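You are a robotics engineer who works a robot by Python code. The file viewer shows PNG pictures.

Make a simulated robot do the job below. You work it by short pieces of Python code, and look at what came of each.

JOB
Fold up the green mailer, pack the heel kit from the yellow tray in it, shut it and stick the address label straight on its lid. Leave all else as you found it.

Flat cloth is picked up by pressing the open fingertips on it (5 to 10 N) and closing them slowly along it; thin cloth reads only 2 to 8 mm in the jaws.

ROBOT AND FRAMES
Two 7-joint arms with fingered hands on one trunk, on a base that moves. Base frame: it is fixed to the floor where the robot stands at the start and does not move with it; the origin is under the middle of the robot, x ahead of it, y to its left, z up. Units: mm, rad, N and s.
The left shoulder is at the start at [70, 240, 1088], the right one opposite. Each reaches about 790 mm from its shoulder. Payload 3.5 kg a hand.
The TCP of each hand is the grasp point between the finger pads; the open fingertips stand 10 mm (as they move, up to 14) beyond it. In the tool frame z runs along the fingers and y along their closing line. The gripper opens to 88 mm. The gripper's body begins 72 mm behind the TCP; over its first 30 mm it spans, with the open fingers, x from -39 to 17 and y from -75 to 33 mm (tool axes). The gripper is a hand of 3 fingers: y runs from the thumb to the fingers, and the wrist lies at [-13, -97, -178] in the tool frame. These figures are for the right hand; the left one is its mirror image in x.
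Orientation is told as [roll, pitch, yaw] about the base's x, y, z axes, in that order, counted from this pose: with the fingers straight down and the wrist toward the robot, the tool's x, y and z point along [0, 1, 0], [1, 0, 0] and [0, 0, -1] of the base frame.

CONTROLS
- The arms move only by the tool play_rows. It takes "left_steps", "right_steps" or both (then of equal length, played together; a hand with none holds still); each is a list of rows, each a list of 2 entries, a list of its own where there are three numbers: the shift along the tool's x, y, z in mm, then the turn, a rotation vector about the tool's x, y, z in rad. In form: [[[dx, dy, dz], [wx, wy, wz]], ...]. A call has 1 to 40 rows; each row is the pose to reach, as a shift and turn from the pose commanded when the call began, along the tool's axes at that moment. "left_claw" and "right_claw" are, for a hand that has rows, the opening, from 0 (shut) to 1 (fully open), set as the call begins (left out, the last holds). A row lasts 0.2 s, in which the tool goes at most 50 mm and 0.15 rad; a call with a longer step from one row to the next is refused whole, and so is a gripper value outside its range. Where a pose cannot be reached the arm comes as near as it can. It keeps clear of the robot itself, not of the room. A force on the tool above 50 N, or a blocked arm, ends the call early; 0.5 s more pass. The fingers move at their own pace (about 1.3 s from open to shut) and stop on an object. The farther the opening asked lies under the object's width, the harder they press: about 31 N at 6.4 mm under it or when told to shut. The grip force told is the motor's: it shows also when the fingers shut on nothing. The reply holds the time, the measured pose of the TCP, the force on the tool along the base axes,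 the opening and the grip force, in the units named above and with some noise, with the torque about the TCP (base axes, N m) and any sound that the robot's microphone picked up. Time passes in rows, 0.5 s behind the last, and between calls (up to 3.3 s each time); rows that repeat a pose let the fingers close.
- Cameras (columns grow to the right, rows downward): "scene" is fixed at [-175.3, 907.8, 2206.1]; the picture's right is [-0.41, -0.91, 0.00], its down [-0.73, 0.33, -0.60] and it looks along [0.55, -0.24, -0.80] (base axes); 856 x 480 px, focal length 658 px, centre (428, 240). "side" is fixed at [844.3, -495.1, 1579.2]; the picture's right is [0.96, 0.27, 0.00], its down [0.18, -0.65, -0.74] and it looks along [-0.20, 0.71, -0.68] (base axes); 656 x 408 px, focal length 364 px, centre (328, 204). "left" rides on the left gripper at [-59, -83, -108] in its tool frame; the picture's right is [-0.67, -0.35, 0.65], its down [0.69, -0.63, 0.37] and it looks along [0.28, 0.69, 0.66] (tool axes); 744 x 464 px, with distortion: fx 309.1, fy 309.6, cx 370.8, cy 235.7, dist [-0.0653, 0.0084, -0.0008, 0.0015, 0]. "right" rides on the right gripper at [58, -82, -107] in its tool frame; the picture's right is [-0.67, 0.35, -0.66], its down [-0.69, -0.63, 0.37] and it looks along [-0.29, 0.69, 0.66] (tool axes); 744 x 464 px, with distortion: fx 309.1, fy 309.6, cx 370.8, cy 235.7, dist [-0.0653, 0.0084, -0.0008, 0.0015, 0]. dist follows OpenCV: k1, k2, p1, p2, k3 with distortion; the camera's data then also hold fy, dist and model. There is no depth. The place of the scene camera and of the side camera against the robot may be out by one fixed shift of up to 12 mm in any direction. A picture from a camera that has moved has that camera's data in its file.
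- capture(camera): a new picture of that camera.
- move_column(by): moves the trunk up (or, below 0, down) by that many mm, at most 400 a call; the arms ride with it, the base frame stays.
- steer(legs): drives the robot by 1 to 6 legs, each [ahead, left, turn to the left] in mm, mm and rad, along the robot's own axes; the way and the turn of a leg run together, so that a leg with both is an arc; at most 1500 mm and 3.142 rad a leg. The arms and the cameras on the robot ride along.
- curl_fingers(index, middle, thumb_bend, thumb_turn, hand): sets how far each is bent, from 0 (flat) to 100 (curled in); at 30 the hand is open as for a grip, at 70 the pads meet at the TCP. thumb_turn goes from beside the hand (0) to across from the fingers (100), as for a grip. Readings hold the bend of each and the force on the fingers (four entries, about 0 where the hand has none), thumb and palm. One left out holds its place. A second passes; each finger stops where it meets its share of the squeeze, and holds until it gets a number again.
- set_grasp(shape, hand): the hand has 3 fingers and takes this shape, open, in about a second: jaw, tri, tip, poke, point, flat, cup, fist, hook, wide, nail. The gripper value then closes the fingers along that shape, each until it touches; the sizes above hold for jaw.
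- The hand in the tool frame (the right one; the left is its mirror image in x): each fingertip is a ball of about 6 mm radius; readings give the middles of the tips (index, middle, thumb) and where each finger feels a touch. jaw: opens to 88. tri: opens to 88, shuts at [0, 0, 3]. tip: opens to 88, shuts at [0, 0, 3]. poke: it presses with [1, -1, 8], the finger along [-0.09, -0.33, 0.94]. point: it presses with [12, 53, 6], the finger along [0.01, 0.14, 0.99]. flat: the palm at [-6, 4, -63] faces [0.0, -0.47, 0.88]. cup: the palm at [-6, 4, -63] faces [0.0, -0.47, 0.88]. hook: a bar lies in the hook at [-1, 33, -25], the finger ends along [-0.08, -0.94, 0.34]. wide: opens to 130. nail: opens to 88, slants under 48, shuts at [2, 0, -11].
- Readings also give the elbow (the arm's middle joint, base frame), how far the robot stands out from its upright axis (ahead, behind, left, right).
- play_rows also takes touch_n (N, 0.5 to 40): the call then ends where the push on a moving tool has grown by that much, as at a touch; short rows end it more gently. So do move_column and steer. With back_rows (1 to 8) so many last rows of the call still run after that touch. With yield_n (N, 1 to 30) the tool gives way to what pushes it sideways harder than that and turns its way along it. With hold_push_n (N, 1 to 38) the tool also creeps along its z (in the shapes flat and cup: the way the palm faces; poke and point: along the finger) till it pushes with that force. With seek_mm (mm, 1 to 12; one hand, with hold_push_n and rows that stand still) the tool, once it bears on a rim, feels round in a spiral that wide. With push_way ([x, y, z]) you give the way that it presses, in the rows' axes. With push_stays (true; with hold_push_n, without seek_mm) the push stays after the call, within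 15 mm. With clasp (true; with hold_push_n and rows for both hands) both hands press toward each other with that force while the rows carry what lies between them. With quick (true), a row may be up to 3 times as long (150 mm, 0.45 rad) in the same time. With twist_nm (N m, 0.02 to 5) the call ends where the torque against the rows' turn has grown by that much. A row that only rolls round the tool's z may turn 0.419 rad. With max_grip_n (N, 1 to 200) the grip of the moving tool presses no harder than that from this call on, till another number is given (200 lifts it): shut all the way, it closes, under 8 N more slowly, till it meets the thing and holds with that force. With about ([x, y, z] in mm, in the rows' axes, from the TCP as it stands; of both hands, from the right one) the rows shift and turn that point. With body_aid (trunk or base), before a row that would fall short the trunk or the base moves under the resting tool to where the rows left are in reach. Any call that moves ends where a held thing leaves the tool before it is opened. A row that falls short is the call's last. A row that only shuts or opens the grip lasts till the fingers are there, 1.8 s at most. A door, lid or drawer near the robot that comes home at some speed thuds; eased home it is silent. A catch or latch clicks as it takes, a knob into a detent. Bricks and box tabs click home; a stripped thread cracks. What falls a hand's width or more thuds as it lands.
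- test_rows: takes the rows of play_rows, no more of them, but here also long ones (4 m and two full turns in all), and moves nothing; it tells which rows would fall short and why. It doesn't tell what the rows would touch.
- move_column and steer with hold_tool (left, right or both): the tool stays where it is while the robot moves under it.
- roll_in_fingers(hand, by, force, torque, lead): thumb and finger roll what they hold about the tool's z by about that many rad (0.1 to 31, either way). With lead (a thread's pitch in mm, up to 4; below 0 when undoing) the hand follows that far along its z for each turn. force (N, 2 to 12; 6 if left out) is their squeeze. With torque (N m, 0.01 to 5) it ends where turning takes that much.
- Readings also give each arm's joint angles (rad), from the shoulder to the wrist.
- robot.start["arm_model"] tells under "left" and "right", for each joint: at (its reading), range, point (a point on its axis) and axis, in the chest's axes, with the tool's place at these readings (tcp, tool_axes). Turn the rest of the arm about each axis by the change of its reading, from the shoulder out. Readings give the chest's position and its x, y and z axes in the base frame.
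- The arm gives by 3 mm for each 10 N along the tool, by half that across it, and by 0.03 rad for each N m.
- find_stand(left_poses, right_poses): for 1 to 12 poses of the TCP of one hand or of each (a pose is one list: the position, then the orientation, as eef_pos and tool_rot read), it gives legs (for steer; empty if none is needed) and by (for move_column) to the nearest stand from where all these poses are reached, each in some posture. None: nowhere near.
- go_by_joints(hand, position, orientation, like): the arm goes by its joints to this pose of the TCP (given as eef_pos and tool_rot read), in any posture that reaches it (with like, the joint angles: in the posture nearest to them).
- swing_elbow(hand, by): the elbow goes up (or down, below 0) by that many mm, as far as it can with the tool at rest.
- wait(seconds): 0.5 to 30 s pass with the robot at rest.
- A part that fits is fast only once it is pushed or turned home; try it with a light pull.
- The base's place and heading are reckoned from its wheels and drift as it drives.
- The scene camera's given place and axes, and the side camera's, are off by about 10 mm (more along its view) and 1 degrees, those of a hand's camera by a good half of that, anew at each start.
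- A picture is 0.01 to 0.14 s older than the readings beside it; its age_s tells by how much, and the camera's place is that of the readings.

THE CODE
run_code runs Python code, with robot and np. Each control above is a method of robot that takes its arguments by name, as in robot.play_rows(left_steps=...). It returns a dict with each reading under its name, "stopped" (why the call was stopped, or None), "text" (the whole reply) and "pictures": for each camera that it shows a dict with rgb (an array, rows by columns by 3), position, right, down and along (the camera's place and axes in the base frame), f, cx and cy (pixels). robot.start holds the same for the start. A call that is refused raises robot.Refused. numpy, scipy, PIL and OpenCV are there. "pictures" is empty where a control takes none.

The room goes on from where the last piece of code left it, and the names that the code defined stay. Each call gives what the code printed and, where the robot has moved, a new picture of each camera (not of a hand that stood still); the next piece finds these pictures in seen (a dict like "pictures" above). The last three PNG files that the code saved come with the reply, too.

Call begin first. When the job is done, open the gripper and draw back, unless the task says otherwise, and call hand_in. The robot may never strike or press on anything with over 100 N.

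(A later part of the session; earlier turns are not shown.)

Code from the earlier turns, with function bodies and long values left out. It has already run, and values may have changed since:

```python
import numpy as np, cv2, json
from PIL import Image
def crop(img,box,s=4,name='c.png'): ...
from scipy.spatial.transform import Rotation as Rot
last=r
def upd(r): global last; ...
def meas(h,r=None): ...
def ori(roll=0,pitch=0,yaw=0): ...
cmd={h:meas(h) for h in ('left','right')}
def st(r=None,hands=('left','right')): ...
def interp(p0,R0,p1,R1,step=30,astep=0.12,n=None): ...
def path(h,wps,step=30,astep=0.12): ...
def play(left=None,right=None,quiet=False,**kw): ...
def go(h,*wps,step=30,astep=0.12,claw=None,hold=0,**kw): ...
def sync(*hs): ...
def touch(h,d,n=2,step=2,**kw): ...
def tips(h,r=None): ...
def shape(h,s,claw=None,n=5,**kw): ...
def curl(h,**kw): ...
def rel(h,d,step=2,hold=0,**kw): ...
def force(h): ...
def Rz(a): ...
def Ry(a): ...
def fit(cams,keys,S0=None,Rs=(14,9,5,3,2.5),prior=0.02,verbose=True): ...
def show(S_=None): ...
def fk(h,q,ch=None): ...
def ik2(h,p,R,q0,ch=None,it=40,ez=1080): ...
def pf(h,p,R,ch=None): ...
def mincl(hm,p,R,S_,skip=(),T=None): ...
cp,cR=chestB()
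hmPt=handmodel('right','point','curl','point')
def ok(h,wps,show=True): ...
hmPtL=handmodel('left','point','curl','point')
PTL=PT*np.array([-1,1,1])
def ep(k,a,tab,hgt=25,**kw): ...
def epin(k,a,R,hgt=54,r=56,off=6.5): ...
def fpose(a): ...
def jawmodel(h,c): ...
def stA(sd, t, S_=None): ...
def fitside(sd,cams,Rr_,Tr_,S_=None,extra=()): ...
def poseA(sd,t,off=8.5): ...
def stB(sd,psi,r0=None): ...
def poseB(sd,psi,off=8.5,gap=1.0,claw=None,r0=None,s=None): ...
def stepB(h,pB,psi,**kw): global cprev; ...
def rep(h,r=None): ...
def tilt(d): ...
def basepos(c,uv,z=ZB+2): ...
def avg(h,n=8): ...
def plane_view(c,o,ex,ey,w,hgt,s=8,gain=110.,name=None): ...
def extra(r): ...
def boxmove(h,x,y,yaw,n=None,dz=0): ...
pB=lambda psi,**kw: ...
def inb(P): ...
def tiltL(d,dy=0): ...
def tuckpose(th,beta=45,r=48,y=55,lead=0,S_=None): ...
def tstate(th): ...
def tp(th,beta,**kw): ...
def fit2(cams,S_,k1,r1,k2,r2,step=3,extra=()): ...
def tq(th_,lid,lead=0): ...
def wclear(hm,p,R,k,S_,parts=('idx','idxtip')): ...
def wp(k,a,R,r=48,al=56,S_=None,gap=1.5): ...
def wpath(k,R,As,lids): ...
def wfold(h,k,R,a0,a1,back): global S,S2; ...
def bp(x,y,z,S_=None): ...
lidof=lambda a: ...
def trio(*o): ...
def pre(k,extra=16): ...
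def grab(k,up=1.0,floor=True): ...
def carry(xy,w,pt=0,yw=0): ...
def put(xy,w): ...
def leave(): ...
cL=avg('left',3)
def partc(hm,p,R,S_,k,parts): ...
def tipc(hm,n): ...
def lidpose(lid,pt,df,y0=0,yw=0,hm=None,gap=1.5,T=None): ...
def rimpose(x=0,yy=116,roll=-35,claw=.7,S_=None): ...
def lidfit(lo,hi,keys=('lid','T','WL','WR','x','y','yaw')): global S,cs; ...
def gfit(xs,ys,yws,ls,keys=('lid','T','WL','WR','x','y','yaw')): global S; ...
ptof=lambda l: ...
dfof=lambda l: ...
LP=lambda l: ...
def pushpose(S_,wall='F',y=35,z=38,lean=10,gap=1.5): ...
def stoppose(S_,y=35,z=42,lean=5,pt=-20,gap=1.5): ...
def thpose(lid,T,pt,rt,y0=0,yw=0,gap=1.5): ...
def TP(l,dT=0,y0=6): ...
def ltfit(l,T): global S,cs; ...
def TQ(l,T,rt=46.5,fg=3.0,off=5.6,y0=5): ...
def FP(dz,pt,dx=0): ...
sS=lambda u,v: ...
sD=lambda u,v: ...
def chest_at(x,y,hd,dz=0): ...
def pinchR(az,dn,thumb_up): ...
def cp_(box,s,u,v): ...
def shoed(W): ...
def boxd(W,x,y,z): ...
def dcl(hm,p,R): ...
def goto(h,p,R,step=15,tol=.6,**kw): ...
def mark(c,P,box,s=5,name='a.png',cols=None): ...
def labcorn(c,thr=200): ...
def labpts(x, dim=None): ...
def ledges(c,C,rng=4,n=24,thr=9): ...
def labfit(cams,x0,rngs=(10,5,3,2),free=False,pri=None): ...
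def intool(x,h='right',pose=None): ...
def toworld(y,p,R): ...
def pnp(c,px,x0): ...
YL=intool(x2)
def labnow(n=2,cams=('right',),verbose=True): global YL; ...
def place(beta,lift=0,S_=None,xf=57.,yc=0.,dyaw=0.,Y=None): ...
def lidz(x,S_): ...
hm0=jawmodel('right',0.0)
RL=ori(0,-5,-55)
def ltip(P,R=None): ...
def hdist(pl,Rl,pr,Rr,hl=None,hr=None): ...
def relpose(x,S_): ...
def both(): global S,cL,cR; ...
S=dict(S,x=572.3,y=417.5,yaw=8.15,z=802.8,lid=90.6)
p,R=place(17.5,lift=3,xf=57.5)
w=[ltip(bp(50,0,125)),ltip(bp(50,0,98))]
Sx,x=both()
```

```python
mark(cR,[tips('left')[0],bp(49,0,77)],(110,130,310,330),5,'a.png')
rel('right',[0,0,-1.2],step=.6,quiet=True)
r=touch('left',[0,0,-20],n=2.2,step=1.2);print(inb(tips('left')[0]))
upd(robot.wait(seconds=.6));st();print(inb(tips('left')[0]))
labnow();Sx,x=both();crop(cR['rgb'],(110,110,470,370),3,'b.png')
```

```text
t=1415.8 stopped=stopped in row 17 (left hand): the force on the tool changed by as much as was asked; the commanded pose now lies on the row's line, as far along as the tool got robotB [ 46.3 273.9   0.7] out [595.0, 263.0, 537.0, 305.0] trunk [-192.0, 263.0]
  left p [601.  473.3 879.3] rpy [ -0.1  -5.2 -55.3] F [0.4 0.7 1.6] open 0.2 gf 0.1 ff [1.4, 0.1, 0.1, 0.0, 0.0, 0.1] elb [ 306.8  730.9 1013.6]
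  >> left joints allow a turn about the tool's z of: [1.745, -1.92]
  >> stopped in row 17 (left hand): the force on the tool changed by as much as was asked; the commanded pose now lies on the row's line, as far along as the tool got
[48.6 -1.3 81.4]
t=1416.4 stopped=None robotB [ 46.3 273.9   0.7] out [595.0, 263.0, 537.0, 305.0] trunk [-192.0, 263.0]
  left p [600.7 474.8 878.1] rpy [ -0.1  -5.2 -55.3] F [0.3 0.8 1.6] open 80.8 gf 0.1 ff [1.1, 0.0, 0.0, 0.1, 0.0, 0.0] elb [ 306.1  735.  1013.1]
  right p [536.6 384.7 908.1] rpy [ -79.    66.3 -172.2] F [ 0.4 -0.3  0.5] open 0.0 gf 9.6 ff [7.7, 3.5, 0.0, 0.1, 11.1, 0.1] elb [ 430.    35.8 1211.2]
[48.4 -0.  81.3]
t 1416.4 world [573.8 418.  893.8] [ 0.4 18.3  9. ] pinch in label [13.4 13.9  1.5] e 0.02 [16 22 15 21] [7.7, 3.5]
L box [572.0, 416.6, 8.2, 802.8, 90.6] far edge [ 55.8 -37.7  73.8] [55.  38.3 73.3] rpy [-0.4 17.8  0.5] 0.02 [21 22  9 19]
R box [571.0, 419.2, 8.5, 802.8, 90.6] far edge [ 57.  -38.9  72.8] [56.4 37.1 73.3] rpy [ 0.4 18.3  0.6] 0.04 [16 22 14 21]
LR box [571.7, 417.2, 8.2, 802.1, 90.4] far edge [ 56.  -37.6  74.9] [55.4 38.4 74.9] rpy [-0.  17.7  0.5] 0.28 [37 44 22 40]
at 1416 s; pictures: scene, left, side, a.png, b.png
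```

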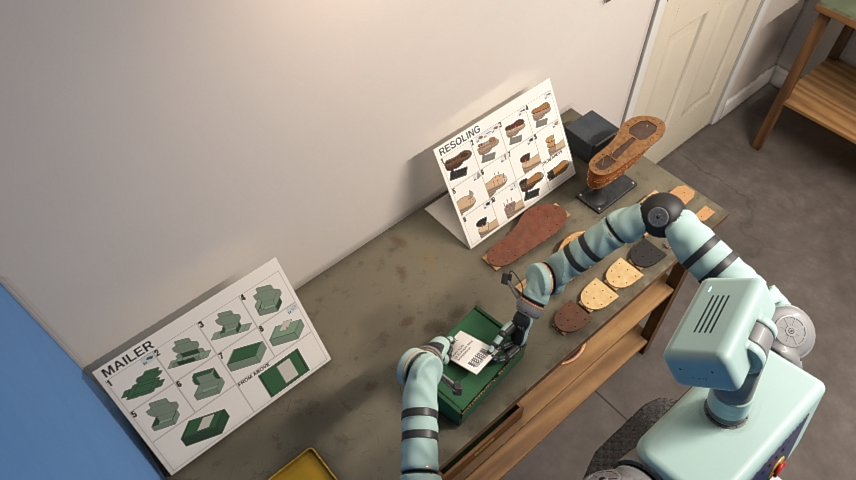

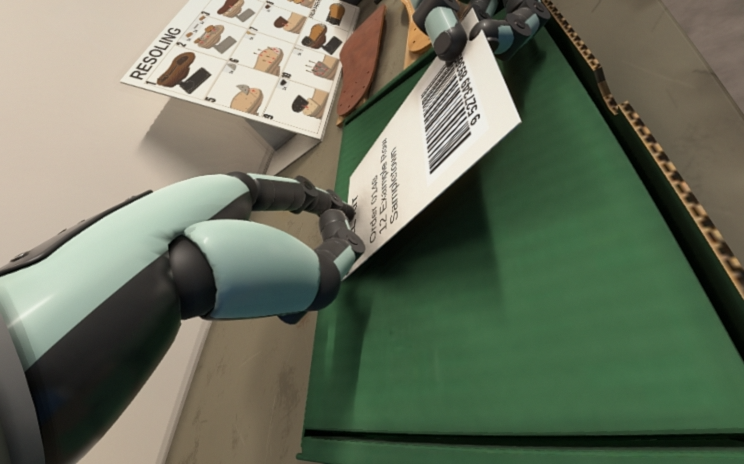

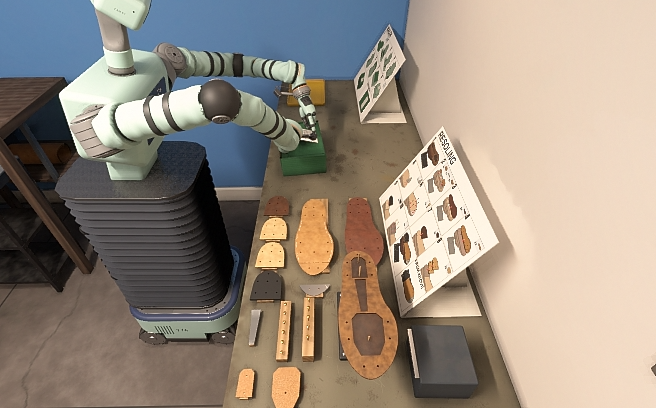

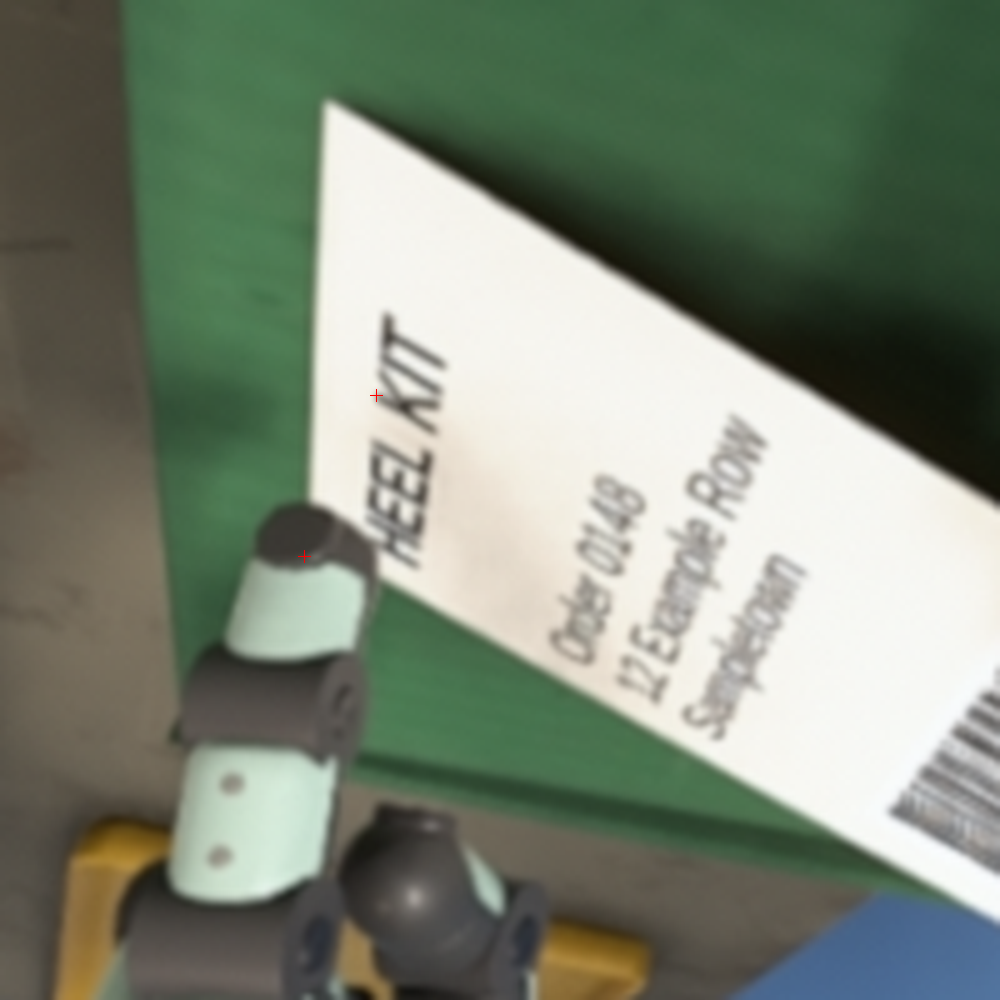

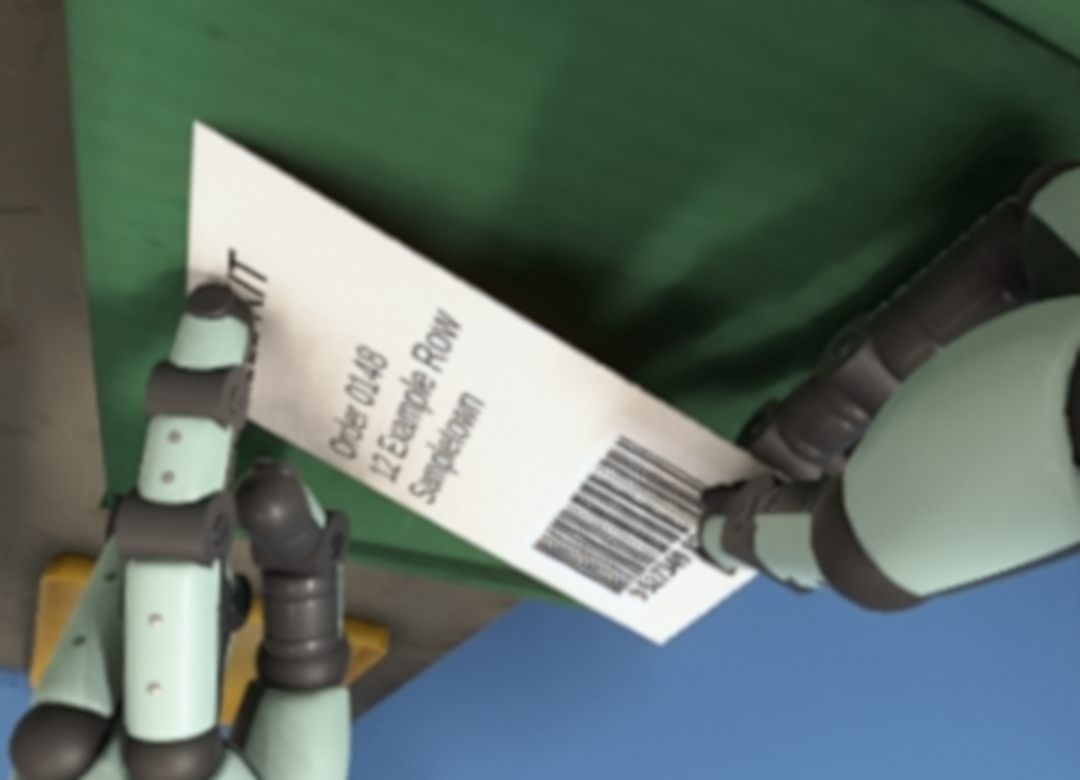

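```python
sync('left');Rl_=cmd['left'][1]
r=play(left=[cmd['left']]*6,hold_push_n=4,push_way=list(map(float,Rl_.T@np.array([0,0,-1.]))),push_stays=True);print(inb(tips('left')[0]))
Sx,x=both()
```

```text
t=1417.9 stopped=None robotB [ 46.3 273.9   0.7] out [595.0, 263.0, 537.0, 305.0] trunk [-192.0, 263.0]
  left p [601.2 474.8 877.2] rpy [ -0.2  -5.5 -55.2] F [ 0.7 -0.   4.6] open 0.0 gf 0.0 ff [4.3, 0.0, 0.1, 0.0, 0.1, 0.1] elb [ 304.6  731.7 1016. ]
  >> left joints allow a turn about the tool's z of: [1.745, -1.92]
[50.3  0.9 79.6]
L box [573.6, 417.7, 8.3, 802.8, 90.6] far edge [ 56.5 -37.5  74.7] [55.9 38.5 74.3] rpy [-0.4 17.8  0.4] 0.04 [21 22 10 20]
R box [571.0, 419.2, 8.5, 802.8, 90.6] far edge [ 56.8 -39.3  72.9] [56.4 36.7 73.4] rpy [ 0.4 18.3  0.5] 0.02 [16 22 14 21]
LR box [571.2, 417.9, 7.8, 804.4, 92.3] far edge [ 57.  -39.1  72.9] [56.2 36.9 72.3] rpy [-0.5 18.   0.4] 0.38 [17 44 17 41]
at 1418 s; pictures: scene, left, side
```

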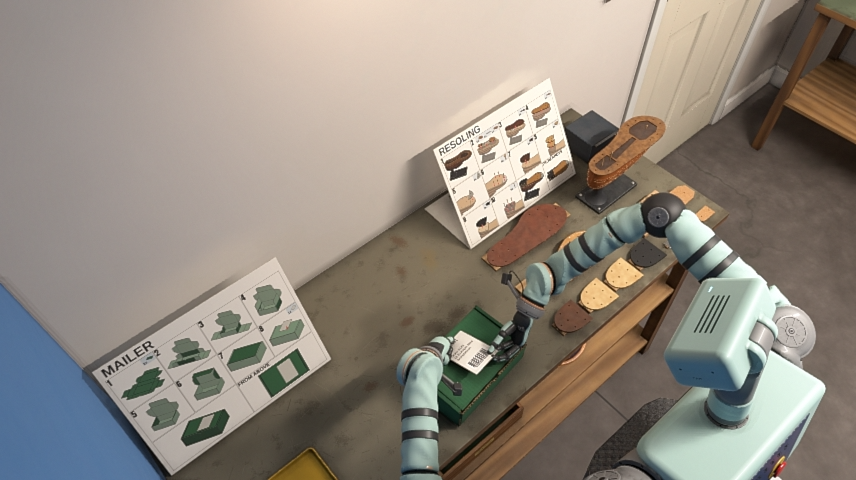

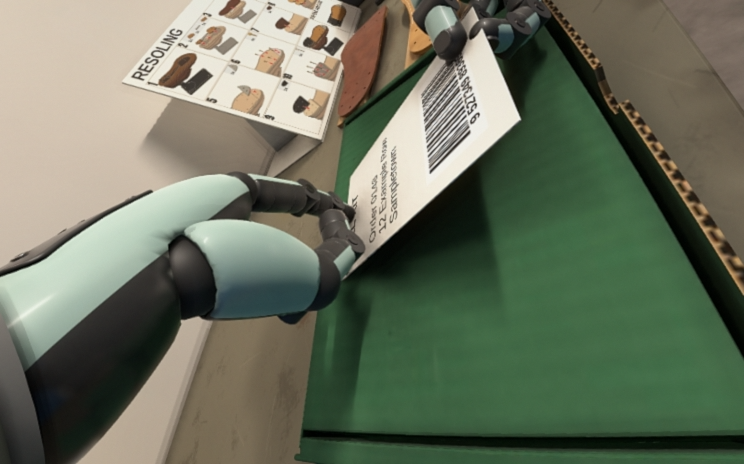

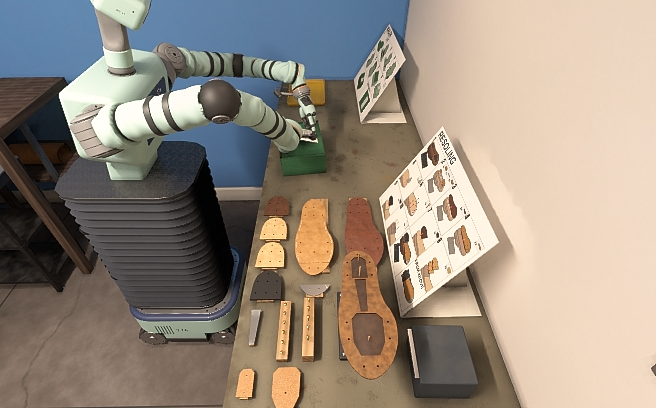

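```python
curl('right',thumb_bend=52);st();print(last['right_fingertips'],last['right_bend'])
labnow();Sx,x=both();crop(cL['rgb'],(300,0,620,300),3,'b.png')
```

```text
t=1419.1 stopped=None robotB [ 46.3 273.9   0.7] out [595.0, 263.0, 537.0, 305.0] trunk [-192.0, 263.0]
  left p [601.3 474.7 877.5] rpy [ -0.2  -5.6 -55.2] F [ 0.6 -0.6  4.3] open 0.0 gf 0.0 ff [4.4, 0.1, 0.0, 0.0, 0.0, 0.0] elb [ 304.6  731.7 1016. ]
  right p [536.4 384.6 908.2] rpy [ -79.    66.3 -172.3] F [0.3 0.2 0. ] open 9.9 gf 0.5 ff [0.5, 0.0, 0.0, 0.0, 0.0, 0.1] elb [ 430.    35.8 1211.2]
[[3.8, -0.1, 2.9], [-9.3, 5.2, 3.5], [-2.1, -24.0, 3.2]] [71.0, 70.0, 60.0, 100.0]
t 1419.1 world [574.9 422.1 893.3] [ 1.3 20.9  9.1] pinch in label [11.3 10.  -0.1] e 0.1 [ 6 21 14 24] [0.5, 0.0]
L box [573.6, 417.6, 8.3, 802.8, 90.6] far edge [ 53.3 -18.5  71.1] [52.6 57.5 70.1] rpy [-0.8 24.   0.2] 0.15 [18  0  8  5]
R box [571.0, 419.3, 8.5, 802.8, 90.6] far edge [ 57.7 -35.6  69.7] [57.3 40.4 71.2] rpy [ 1.2 20.9  0.7] 0.1 [ 8 22 14 24]
LR box [571.4, 417.9, 7.8, 804.1, 92.1] far edge [ 58.9 -31.3  66.1] [56.7 44.6 68.4] rpy [ 1.9 21.7  2.3] 0.22 [27 22 24 29]
at 1419 s; pictures: scene, right, side, b.png
```

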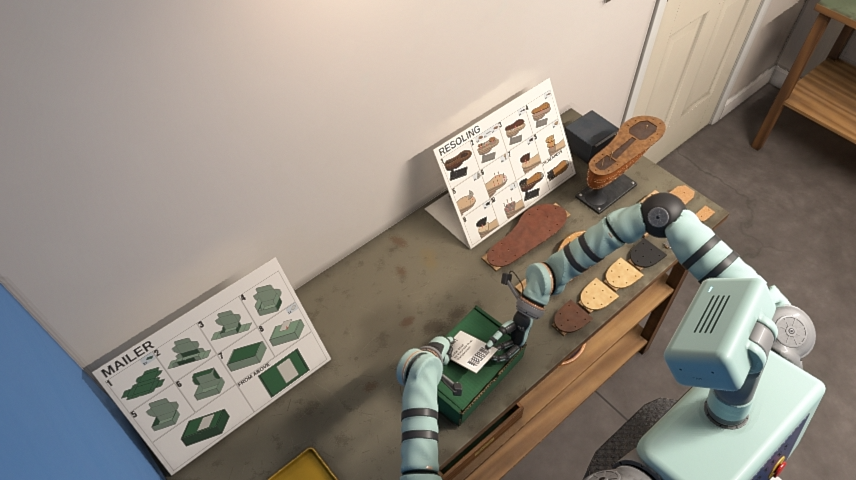

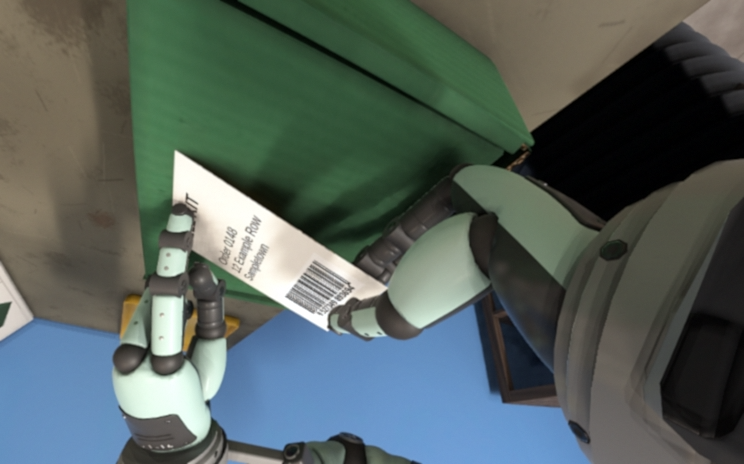

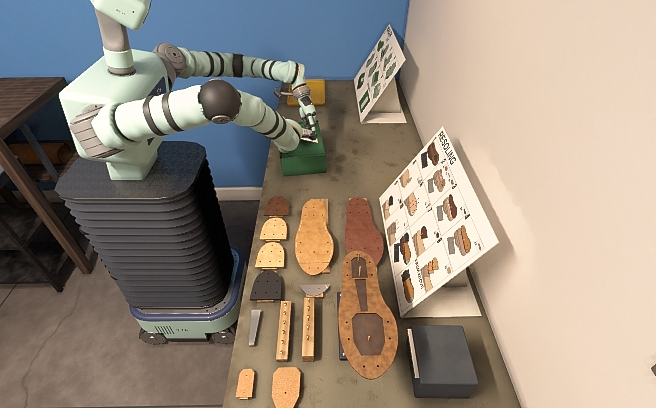

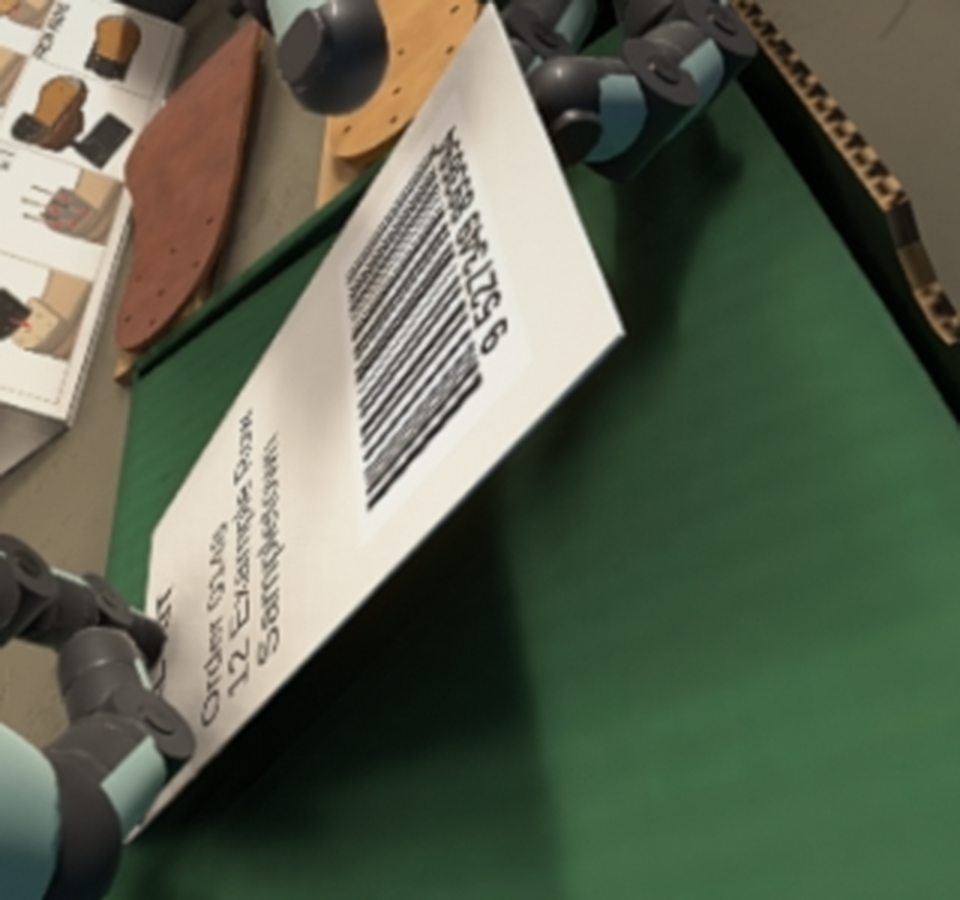

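```python
sync('right');p0,R0_=cmd['right'];ex=Rz(S['yaw'])[:,0]
for d in (0,10,20,30): print(d,round(mincl(hm0,p0-ex*d,R0_,S),1))
r=play(right=interp(p0,R0_,p0-ex*11,R0_,1.5),touch_n=3);st(hands=['left'])
c=avg('right',2);crop(c['rgb'],(110,110,470,370),3,'a.png')
if not r['stopped']:
    p1,_=cmd['right'];r=play(right=interp(p1,R0_,p1-ex*17+[0,0,1],R0_,1.2),touch_n=3);st(hands=['left'])
cL=avg('left',3);crop(cL['rgb'],(300,0,744,400),2,'b.png')
```

```text
0 4.9
10 5.2
20 3.1
30 5.3
t=1421.1 stopped=None robotB [ 46.3 273.9   0.7] out [585.0, 263.0, 537.0, 308.0] trunk [-192.0, 263.0]
  right p [526.5 382.6 908.1] rpy [ -79.    66.3 -172.3] F [ 0.2  0.9 -0.9] open 11.0 gf 0.3 ff [0.4, 0.0, 0.0, 0.0, 0.0, 0.1] elb [ 429.7   28.9 1214.3]
  >> right joints allow a turn about the tool's z of: [6.283, -4.712]
t=1421.1 stopped=None robotB [ 46.3 273.9   0.7] out [585.0, 263.0, 537.0, 308.0] trunk [-192.0, 263.0]
  left p [601.3 474.6 877.4] rpy [ -0.2  -5.6 -55.2] F [ 0.6 -0.5  3.7] open 80.6 gf 0.0 ff [4.2, 0.1, 0.0, 0.0, 0.1, 0.1] elb [ 304.6  731.7 1016. ]
  >> right joints allow a turn about the tool's z of: [6.283, -4.712]
t=1424.4 stopped=None robotB [ 46.3 273.9   0.7] out [585.0, 263.0, 537.0, 315.0] trunk [-192.0, 263.0]
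  right p [508.  381.2 908.9] rpy [ -79.    66.3 -172.3] F [-0.5 -0.2  0.1] open 13.7 gf 0.0 ff [0.0, 0.0, 0.1, 0.0, 0.0, 0.0] elb [ 425.3   22.8 1216.3]
  >> right joints allow a turn about the tool's z of: [6.283, -4.538]
t=1424.4 stopped=None robotB [ 46.3 273.9   0.7] out [585.0, 263.0, 537.0, 315.0] trunk [-192.0, 263.0]
  left p [602.1 474.8 874.6] rpy [ -0.1  -5.4 -55.3] F [-1.1  0.9  2.6] open 0.0 gf 0.1 ff [3.3, 0.0, 0.0, 0.0, 0.0, 0.0] elb [ 304.5  734.3 1014.2]
  >> right joints allow a turn about the tool's z of: [6.283, -4.538]
at 1424 s; pictures: scene, right, side, a.png, b.png
```

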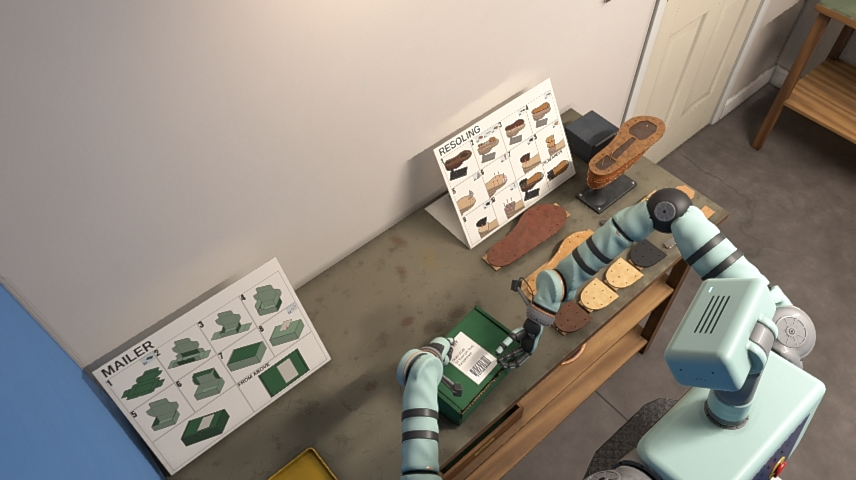

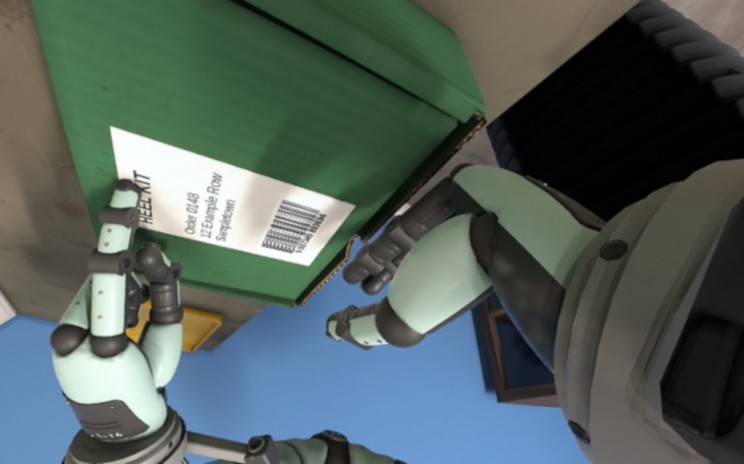

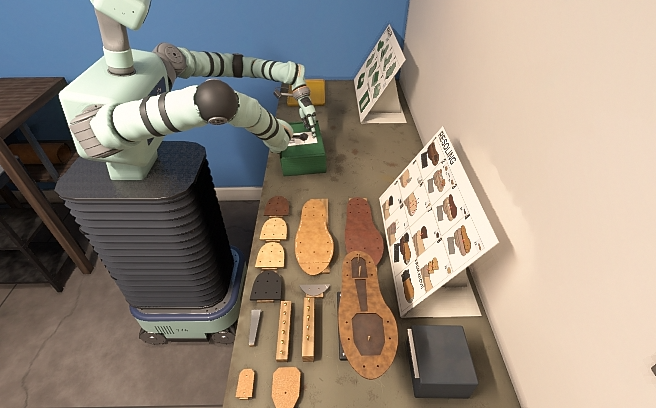

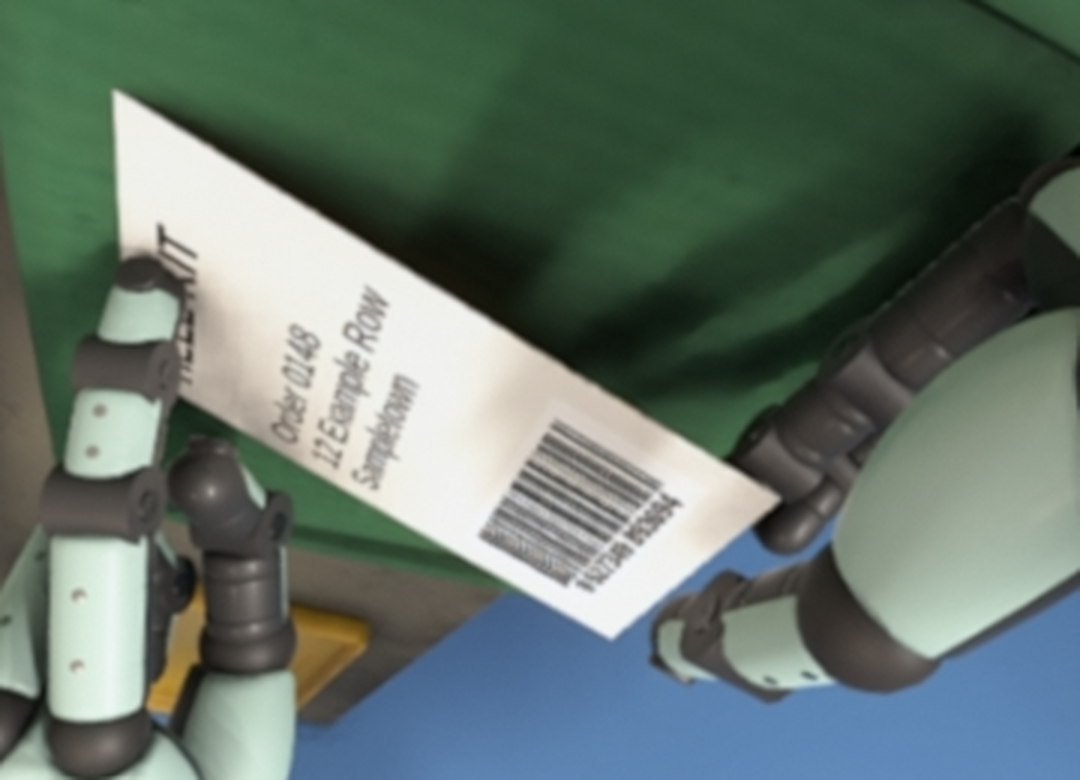

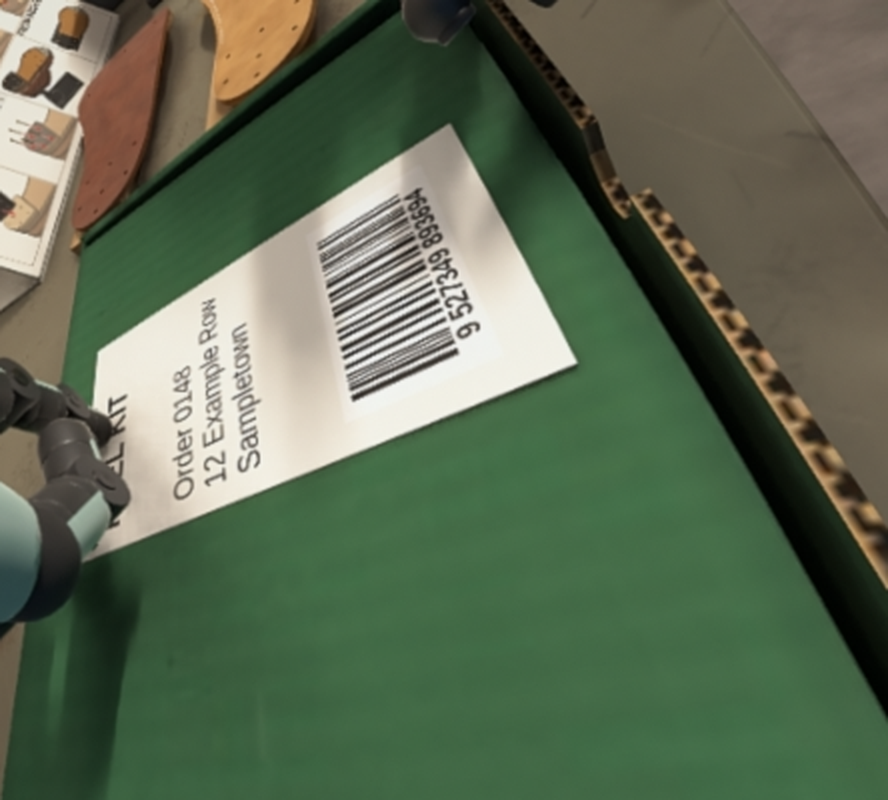

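```python
def flat(names=('left','right')):
    global cL,cR
    cL,cR=avg('left',3),avg('right',3);x0=np.r_[bp(0,0,73),Rot.from_matrix(Rz(S['yaw'])@Ry(-1.5)).as_rotvec()]
    for nm,cc in (('L',[cL]),('R',[cR]),('LR',[cL,cR])):
        try:
            Sx=fit(cc,['x','y','yaw']+(['lid'] if nm=='LR' else []),S,Rs=(5,3,2.5),verbose=False);x,e,n=labfit(cc,x0,(14,8,4,2));C,a=relpose(x,Sx)
            print(nm,'box',[round(Sx[k],1) for k in('x','y','yaw','z','lid')],'centre',C.mean(0),'rpy',a,round(e,2),n)
        except Exception as ex_: print(nm,'failed',ex_)
    return Sx,x
Sx,x=flat()
def topview(c,S_,name=None,s=4):
    o=np.array([S_['x'],S_['y'],S_['z']]);Rb=Rz(S_['yaw'])
    ex_=Rb@np.array([0,-1,0.]);ey_=Rb@np.array([np.cos(.025),0,np.sin(.025)])
    return plane_view(c,o+Rb@np.array([-100,135,70.]),ex_,ey_,270,200,s=s,gain=255.,name=name)
Image.fromarray(np.hstack([topview(cL,S,s=3),topview(cR,S,s=3)])).save('a.png')
```

```text
L box [573.5, 417.3, 8.4, 802.8, 90.6] centre [-2.6  0.8 71.6] rpy [-0.5 -1.7  0.9] 0.03 [24 23  9 24]
R box [573.3, 419.3, 8.4, 802.8, 90.6] centre [-3.5 -1.1 73. ] rpy [ 0.2 -1.4  0.9] 0.01 [24 23 11 24]
LR box [573.6, 417.7, 8.3, 802.8, 90.3] centre [-3.   1.3 72.5] rpy [ 0.2 -1.3  0.6] 0.24 [48 46 19 48]
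at 1424 s; pictures: a.png
```

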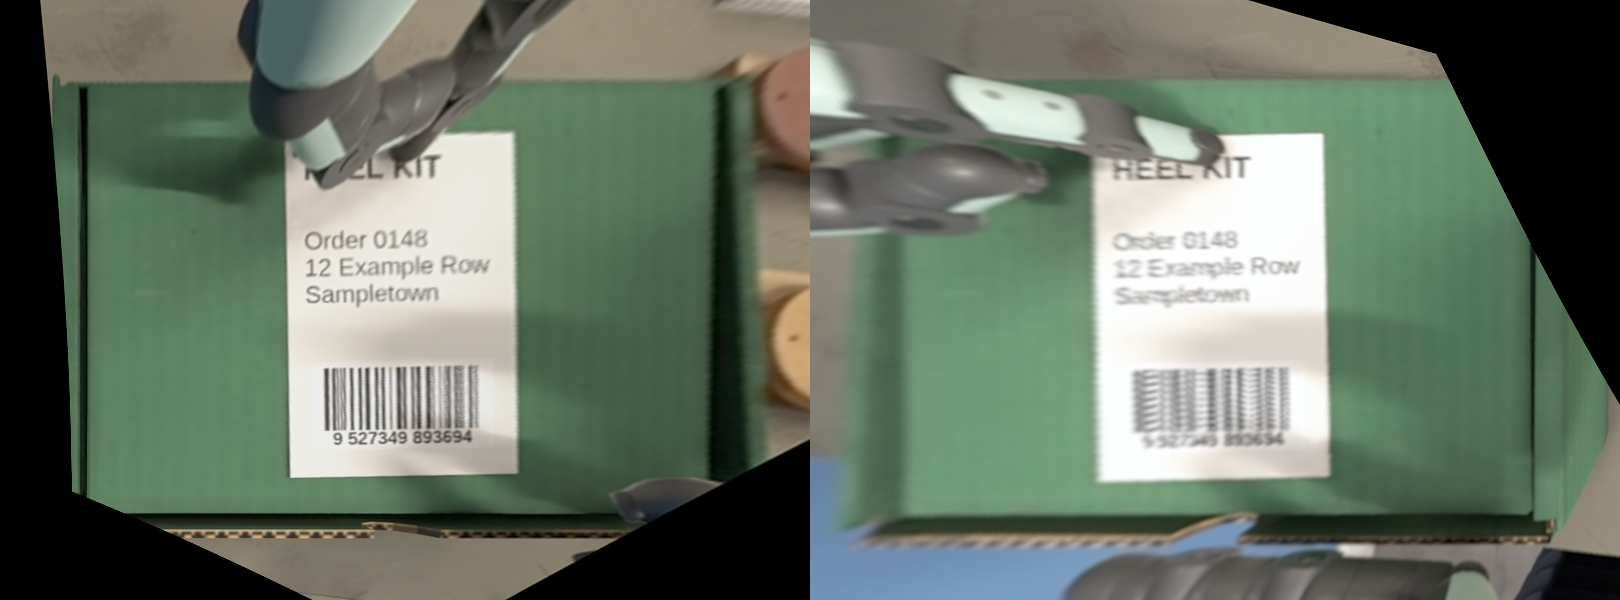

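```python
S=dict(S,x=573.4,y=417.8,yaw=8.35,lid=90.5)
sync('right');p0,R0_=cmd['right']
w=[(p0+[-6,-3,25],R0_),(p0+[0,-55,85],R0_)];assert ok('right',w);go('right',*w,step=12,quiet=True)
def dn(h): return list(map(float,cmd[h][1].T@np.array([0,0,-1.])))
def pressat(x,y,n=9,rows=6):
    sync('left');tp=inb(tips('left')[0])
    z=lidz(x,S)+6.3
    go('left',ltip(bp(tp[0],tp[1],max(tp[2],z+8))),ltip(bp(x,y,z+8)),step=8,hold=1,quiet=True)
    r=touch('left',[0,0,-16],n=2.5,step=1.5,quiet=True);z1=inb(tips('left')[0])
    if not r['stopped']: print('no touch',z1);return False
    sync('left');r=play(left=[cmd['left']]*rows,hold_push_n=n,push_way=dn('left'),quiet=True)
    print((x,y),'touch',z1,'pressed',inb(tips('left')[0]),'F',force('left'),r['left_finger forces'][0],r['stopped'],[l for l in r['text'].split('\n') if 'sound' in l or 'hear' in l or 'click' in l])
    return True
sync('left');r=play(left=[cmd['left']]*7,hold_push_n=9,push_way=dn('left'));print(inb(tips('left')[0]))
pressat(-3,0,9,8)
Sx,x=flat()
```

```text
t=1428.4 stopped=None robotB [ 46.3 273.9   0.7] out [585.0, 263.0, 537.0, 362.0] trunk [-192.0, 263.0]
  left p [601.3 474.2 872.8] rpy [ -0.1  -5.7 -55.2] F [-0.5  1.9 10.2] open 0.0 gf 0.1 ff [10.5, 0.1, 0.0, 0.0, 0.0, 0.0] elb [ 308.   730.8 1010.3]
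  >> left joints allow a turn about the tool's z of: [1.92, -1.92]
[49.1 -2.1 76.6]
(-3, 0) touch [-2.5 -1.1 76. ] pressed [-3.5 -0.7 75.3] F [-1.2  1.6 10.6] 10.1 None []
L box [571.4, 416.2, 8.7, 802.8, 90.5] centre [-0.9  0.4 70.7] rpy [-0.4 -2.   0.6] 0.03 [24 11  7 19]
R box [570.9, 417.4, 8.4, 802.8, 90.5] centre [-2.9 -0.3 71.6] rpy [ 0.4 -1.5  0.9] 0.01 [24 21 24 24]
LR box [571.8, 417.0, 8.4, 802.8, 91.4] centre [-2.9  0.7 71.6] rpy [ 0.2 -0.8  0.6] 0.52 [48 32 32 43]
at 1435 s; pictures: scene, right, left, side
```

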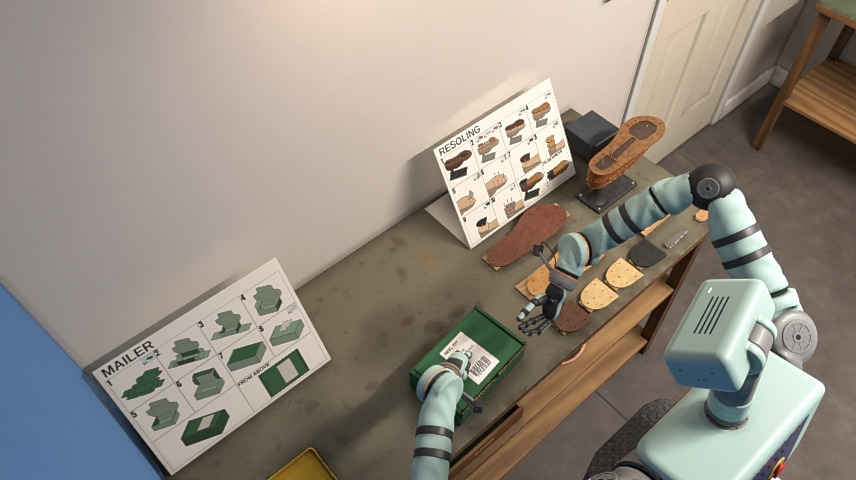

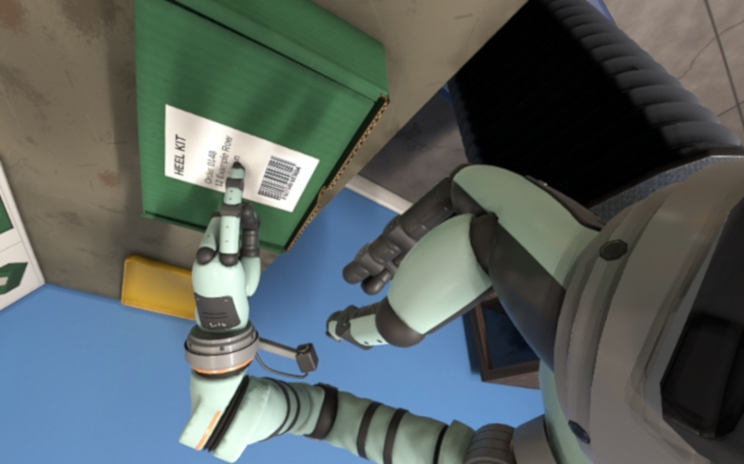

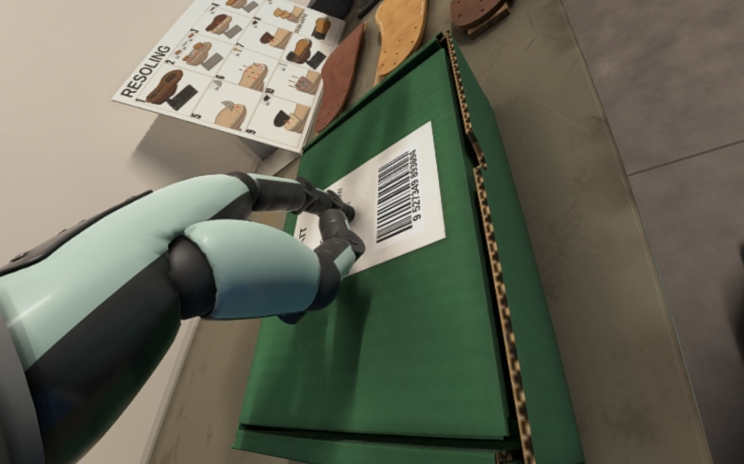

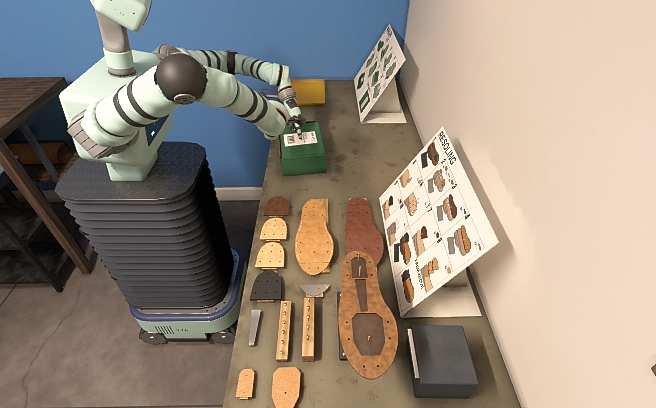

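```python
S=dict(S,x=572.2,y=417.3,yaw=8.4)
grid_=[(-28,0),(-49,0),(-49,27),(-19,27),(13,27),(43,27),(22,0),(43,-27),(13,-27),(-19,-27),(-49,-27)]
print(min(hdist(*ltip(bp(x,y,90)),*meas('right')) for x,y in grid_),min(mincl(hmPtL,*ltip(bp(x,y,76)),S,skip=('idxtip',)) for x,y in grid_))
for x_,y_ in grid_:
    if not pressat(x_,y_,8,6): break
sync('left');rel('left',[0,0,25],step=5,hold=1)
Sx,x=flat()
```

```text
72.01541851466922 6.136822167877554
(-28, 0) touch [-28.1   0.9  74.3] pressed [-29.   -0.2  75.7] F [-1.3  1.   8. ] 7.8 None []
(-49, 0) touch [-48.7   0.8  73.9] pressed [-48.    1.   74.3] F [-0.3  1.8  6.9] 7.5 None []
(-49, 27) touch [-50.1  27.2  74.4] pressed [-48.6  24.7  72. ] F [-1.7  2.9  7.8] 8.6 None []
(-19, 27) touch [-21.3  26.9  75.3] pressed [-18.1  26.1  74.1] F [-1.6  0.5  7.6] 7.9 None []
(13, 27) touch [11.7 25.8 76.5] pressed [12.3 24.3 76. ] F [-1.6  0.2  7.9] 7.5 None []
(43, 27) touch [44.1 26.3 76.9] pressed [43.7 28.2 76.6] F [-1.   1.9  7.8] 8.2 None []
(22, 0) touch [20.3 -0.9 76.1] pressed [19.5 -1.8 76.6] F [0.2 0.7 7.8] 8.0 None []
(43, -27) touch [ 43.9 -27.4  78.1] pressed [ 44.7 -29.5  76.3] F [-0.4  0.6  7.5] 6.9 None []
(13, -27) touch [ 14.4 -26.3  76.8] pressed [ 13.8 -26.9  73.9] F [0.4 1.2 8.3] 8.5 None []
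(-19, -27) touch [-19.5 -27.7  75.1] pressed [-17.9 -27.8  75.4] F [-1.3  2.9  6.3] 6.4 None []
(-49, -27) touch [-49.1 -28.2  73.8] pressed [-49.7 -29.8  74.1] F [-0.8  1.3  8.2] 7.7 None []
t=1492.5 stopped=None robotB [ 46.3 273.9   0.7] out [567.0, 263.0, 559.0, 362.0] trunk [-189.0, 265.0]
  left p [506.7 432.7 892.3] rpy [  0.2  -4.4 -55.1] F [-0.  -0.4  0. ] open 80.3 gf 0.1 ff [0.0, 0.0, 0.0, 0.0, 0.1, 0.1] elb [ 281.6  760.  1039.9]
  >> left joints allow a turn about the tool's z of: [4.538, -1.571]
L box [571.5, 416.5, 8.3, 802.8, 90.5] centre [-2.9  1.  72.7] rpy [-0.1 -1.8  1. ] 0.02 [24 24 11  6]
R box [571.1, 418.4, 8.4, 802.8, 90.5] centre [ 2.6 16.1 56.5] rpy [4.9 0.2 2.9] 0.02 [11 24 24 24]
LR box [571.3, 417.9, 8.3, 802.8, 90.9] centre [-3.1 -0.3 72.6] rpy [ 0.3 -1.6  1. ] 0.2 [36 48 35 30]
at 1492 s; pictures: scene, left, side
```

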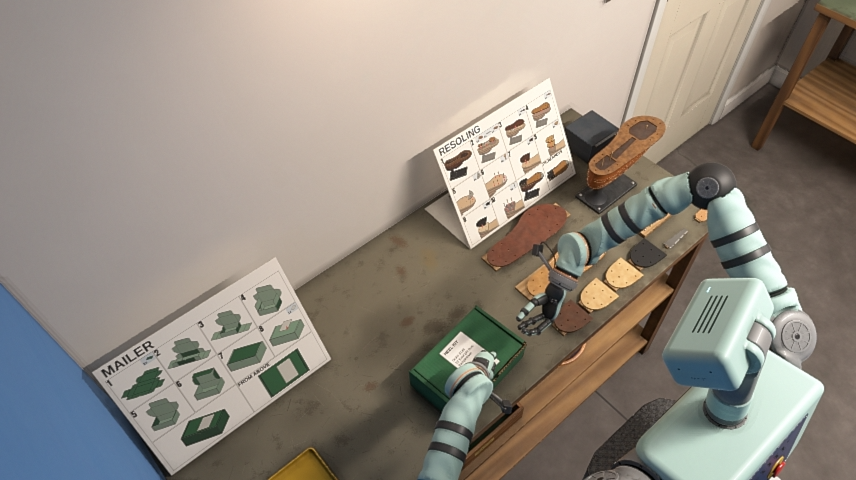

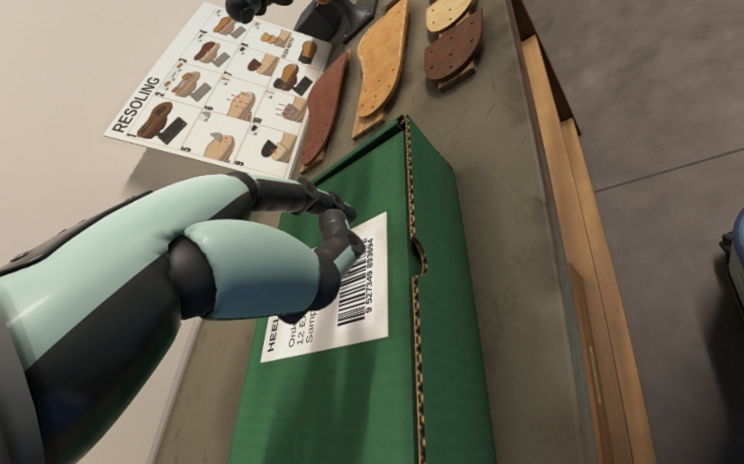

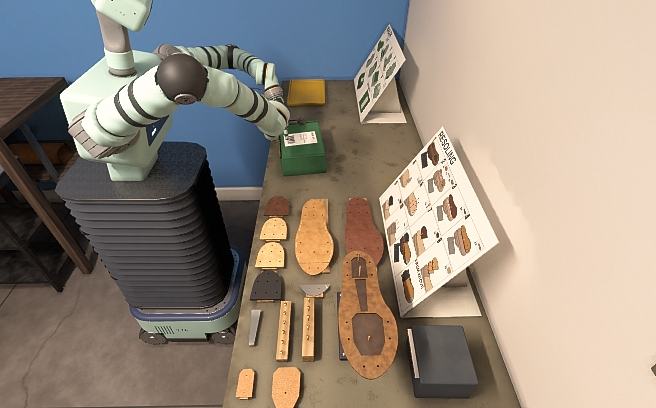

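```python
sync()
go('left',ltip(bp(0,50,150)),step=15,quiet=True)
p0,R0_=cmd['right'];w=[(np.array([530,230,1090.]),R0_)];assert ok('right',w);go('right',*w,step=20,quiet=True)
shape('right','point')
RR_=ori(0,-5,65);pt=np.array([560,220,1080.])
pf('right',pt,RR_)
q,e,mg,el=ik2('right',pt,RR_,[1.405,1.384,-0.709,2.183,1.724,-1.59,1.389]);print(np.round(q,2),e,mg,el,last['right_joint angles'])
q0=np.array(last['right_joint angles'])
for t in np.linspace(0,1,9):
    pp,RR,P_,A=fk('right',q0+(q-q0)*t);print(pp,P_[3],round(hdist(*meas('left'),pp,RR,hr=hmPt)))
```

```text
right [ 560.  220. 1080.] [ 0. -5. 65.]
     [1.67, 1.05, -0.98, 1.8, 2.1, -1.3, 0.41] 0.71 [ 392.8 -129.7 1168.7]
     [2.4, 1.09, -2.0, 1.81, -0.9, 0.67, 2.63] 0.37 [ 341.6  -99.6 1312.2]
     [1.47, 0.9, -0.67, 1.79, -2.05, 1.59, 2.74] 0.26 [ 407.9 -111.5 1112.1]
     [2.68, -0.4, 2.43, 1.8, -0.56, -2.07, -1.1] 0.01 [ 285.   272.5 1257.6]
[ 1.5  0.9 -0.7  1.8  2.  -1.5  0.5] 2.816740968161103e-13 0.7173798470730663 [ 404.9 -117.  1124.5] [2.37, 1.141, -2.192, 1.785, -0.237, 1.073, -1.391]
[ 528.2  226.4 1092.5] [ 339.6 -116.5 1300.3] 246
[ 568.3  274.8 1128.5] [ 355.4 -112.6 1283.5] 195
[ 608.2  298.3 1159. ] [ 369.4 -109.8 1264.8] 184
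[ 642.6  300.4 1172.3] [ 381.4 -108.1 1244.4] 193
[ 663.8  289.5 1164.5] [ 391.1 -107.6 1222.6] 206
[ 664.9  274.1 1140.8] [ 398.5 -108.3 1199.5] 212
[ 644.2  258.5 1112.3] [ 403.3 -110.1 1175.3] 207
[ 606.1  241.8 1090.1] [ 405.5 -113.1 1150.2] 201
[ 560.  220. 1080.] [ 404.9 -117.  1124.5] 210
at 1498 s; pictures: scene, right, left, side
```

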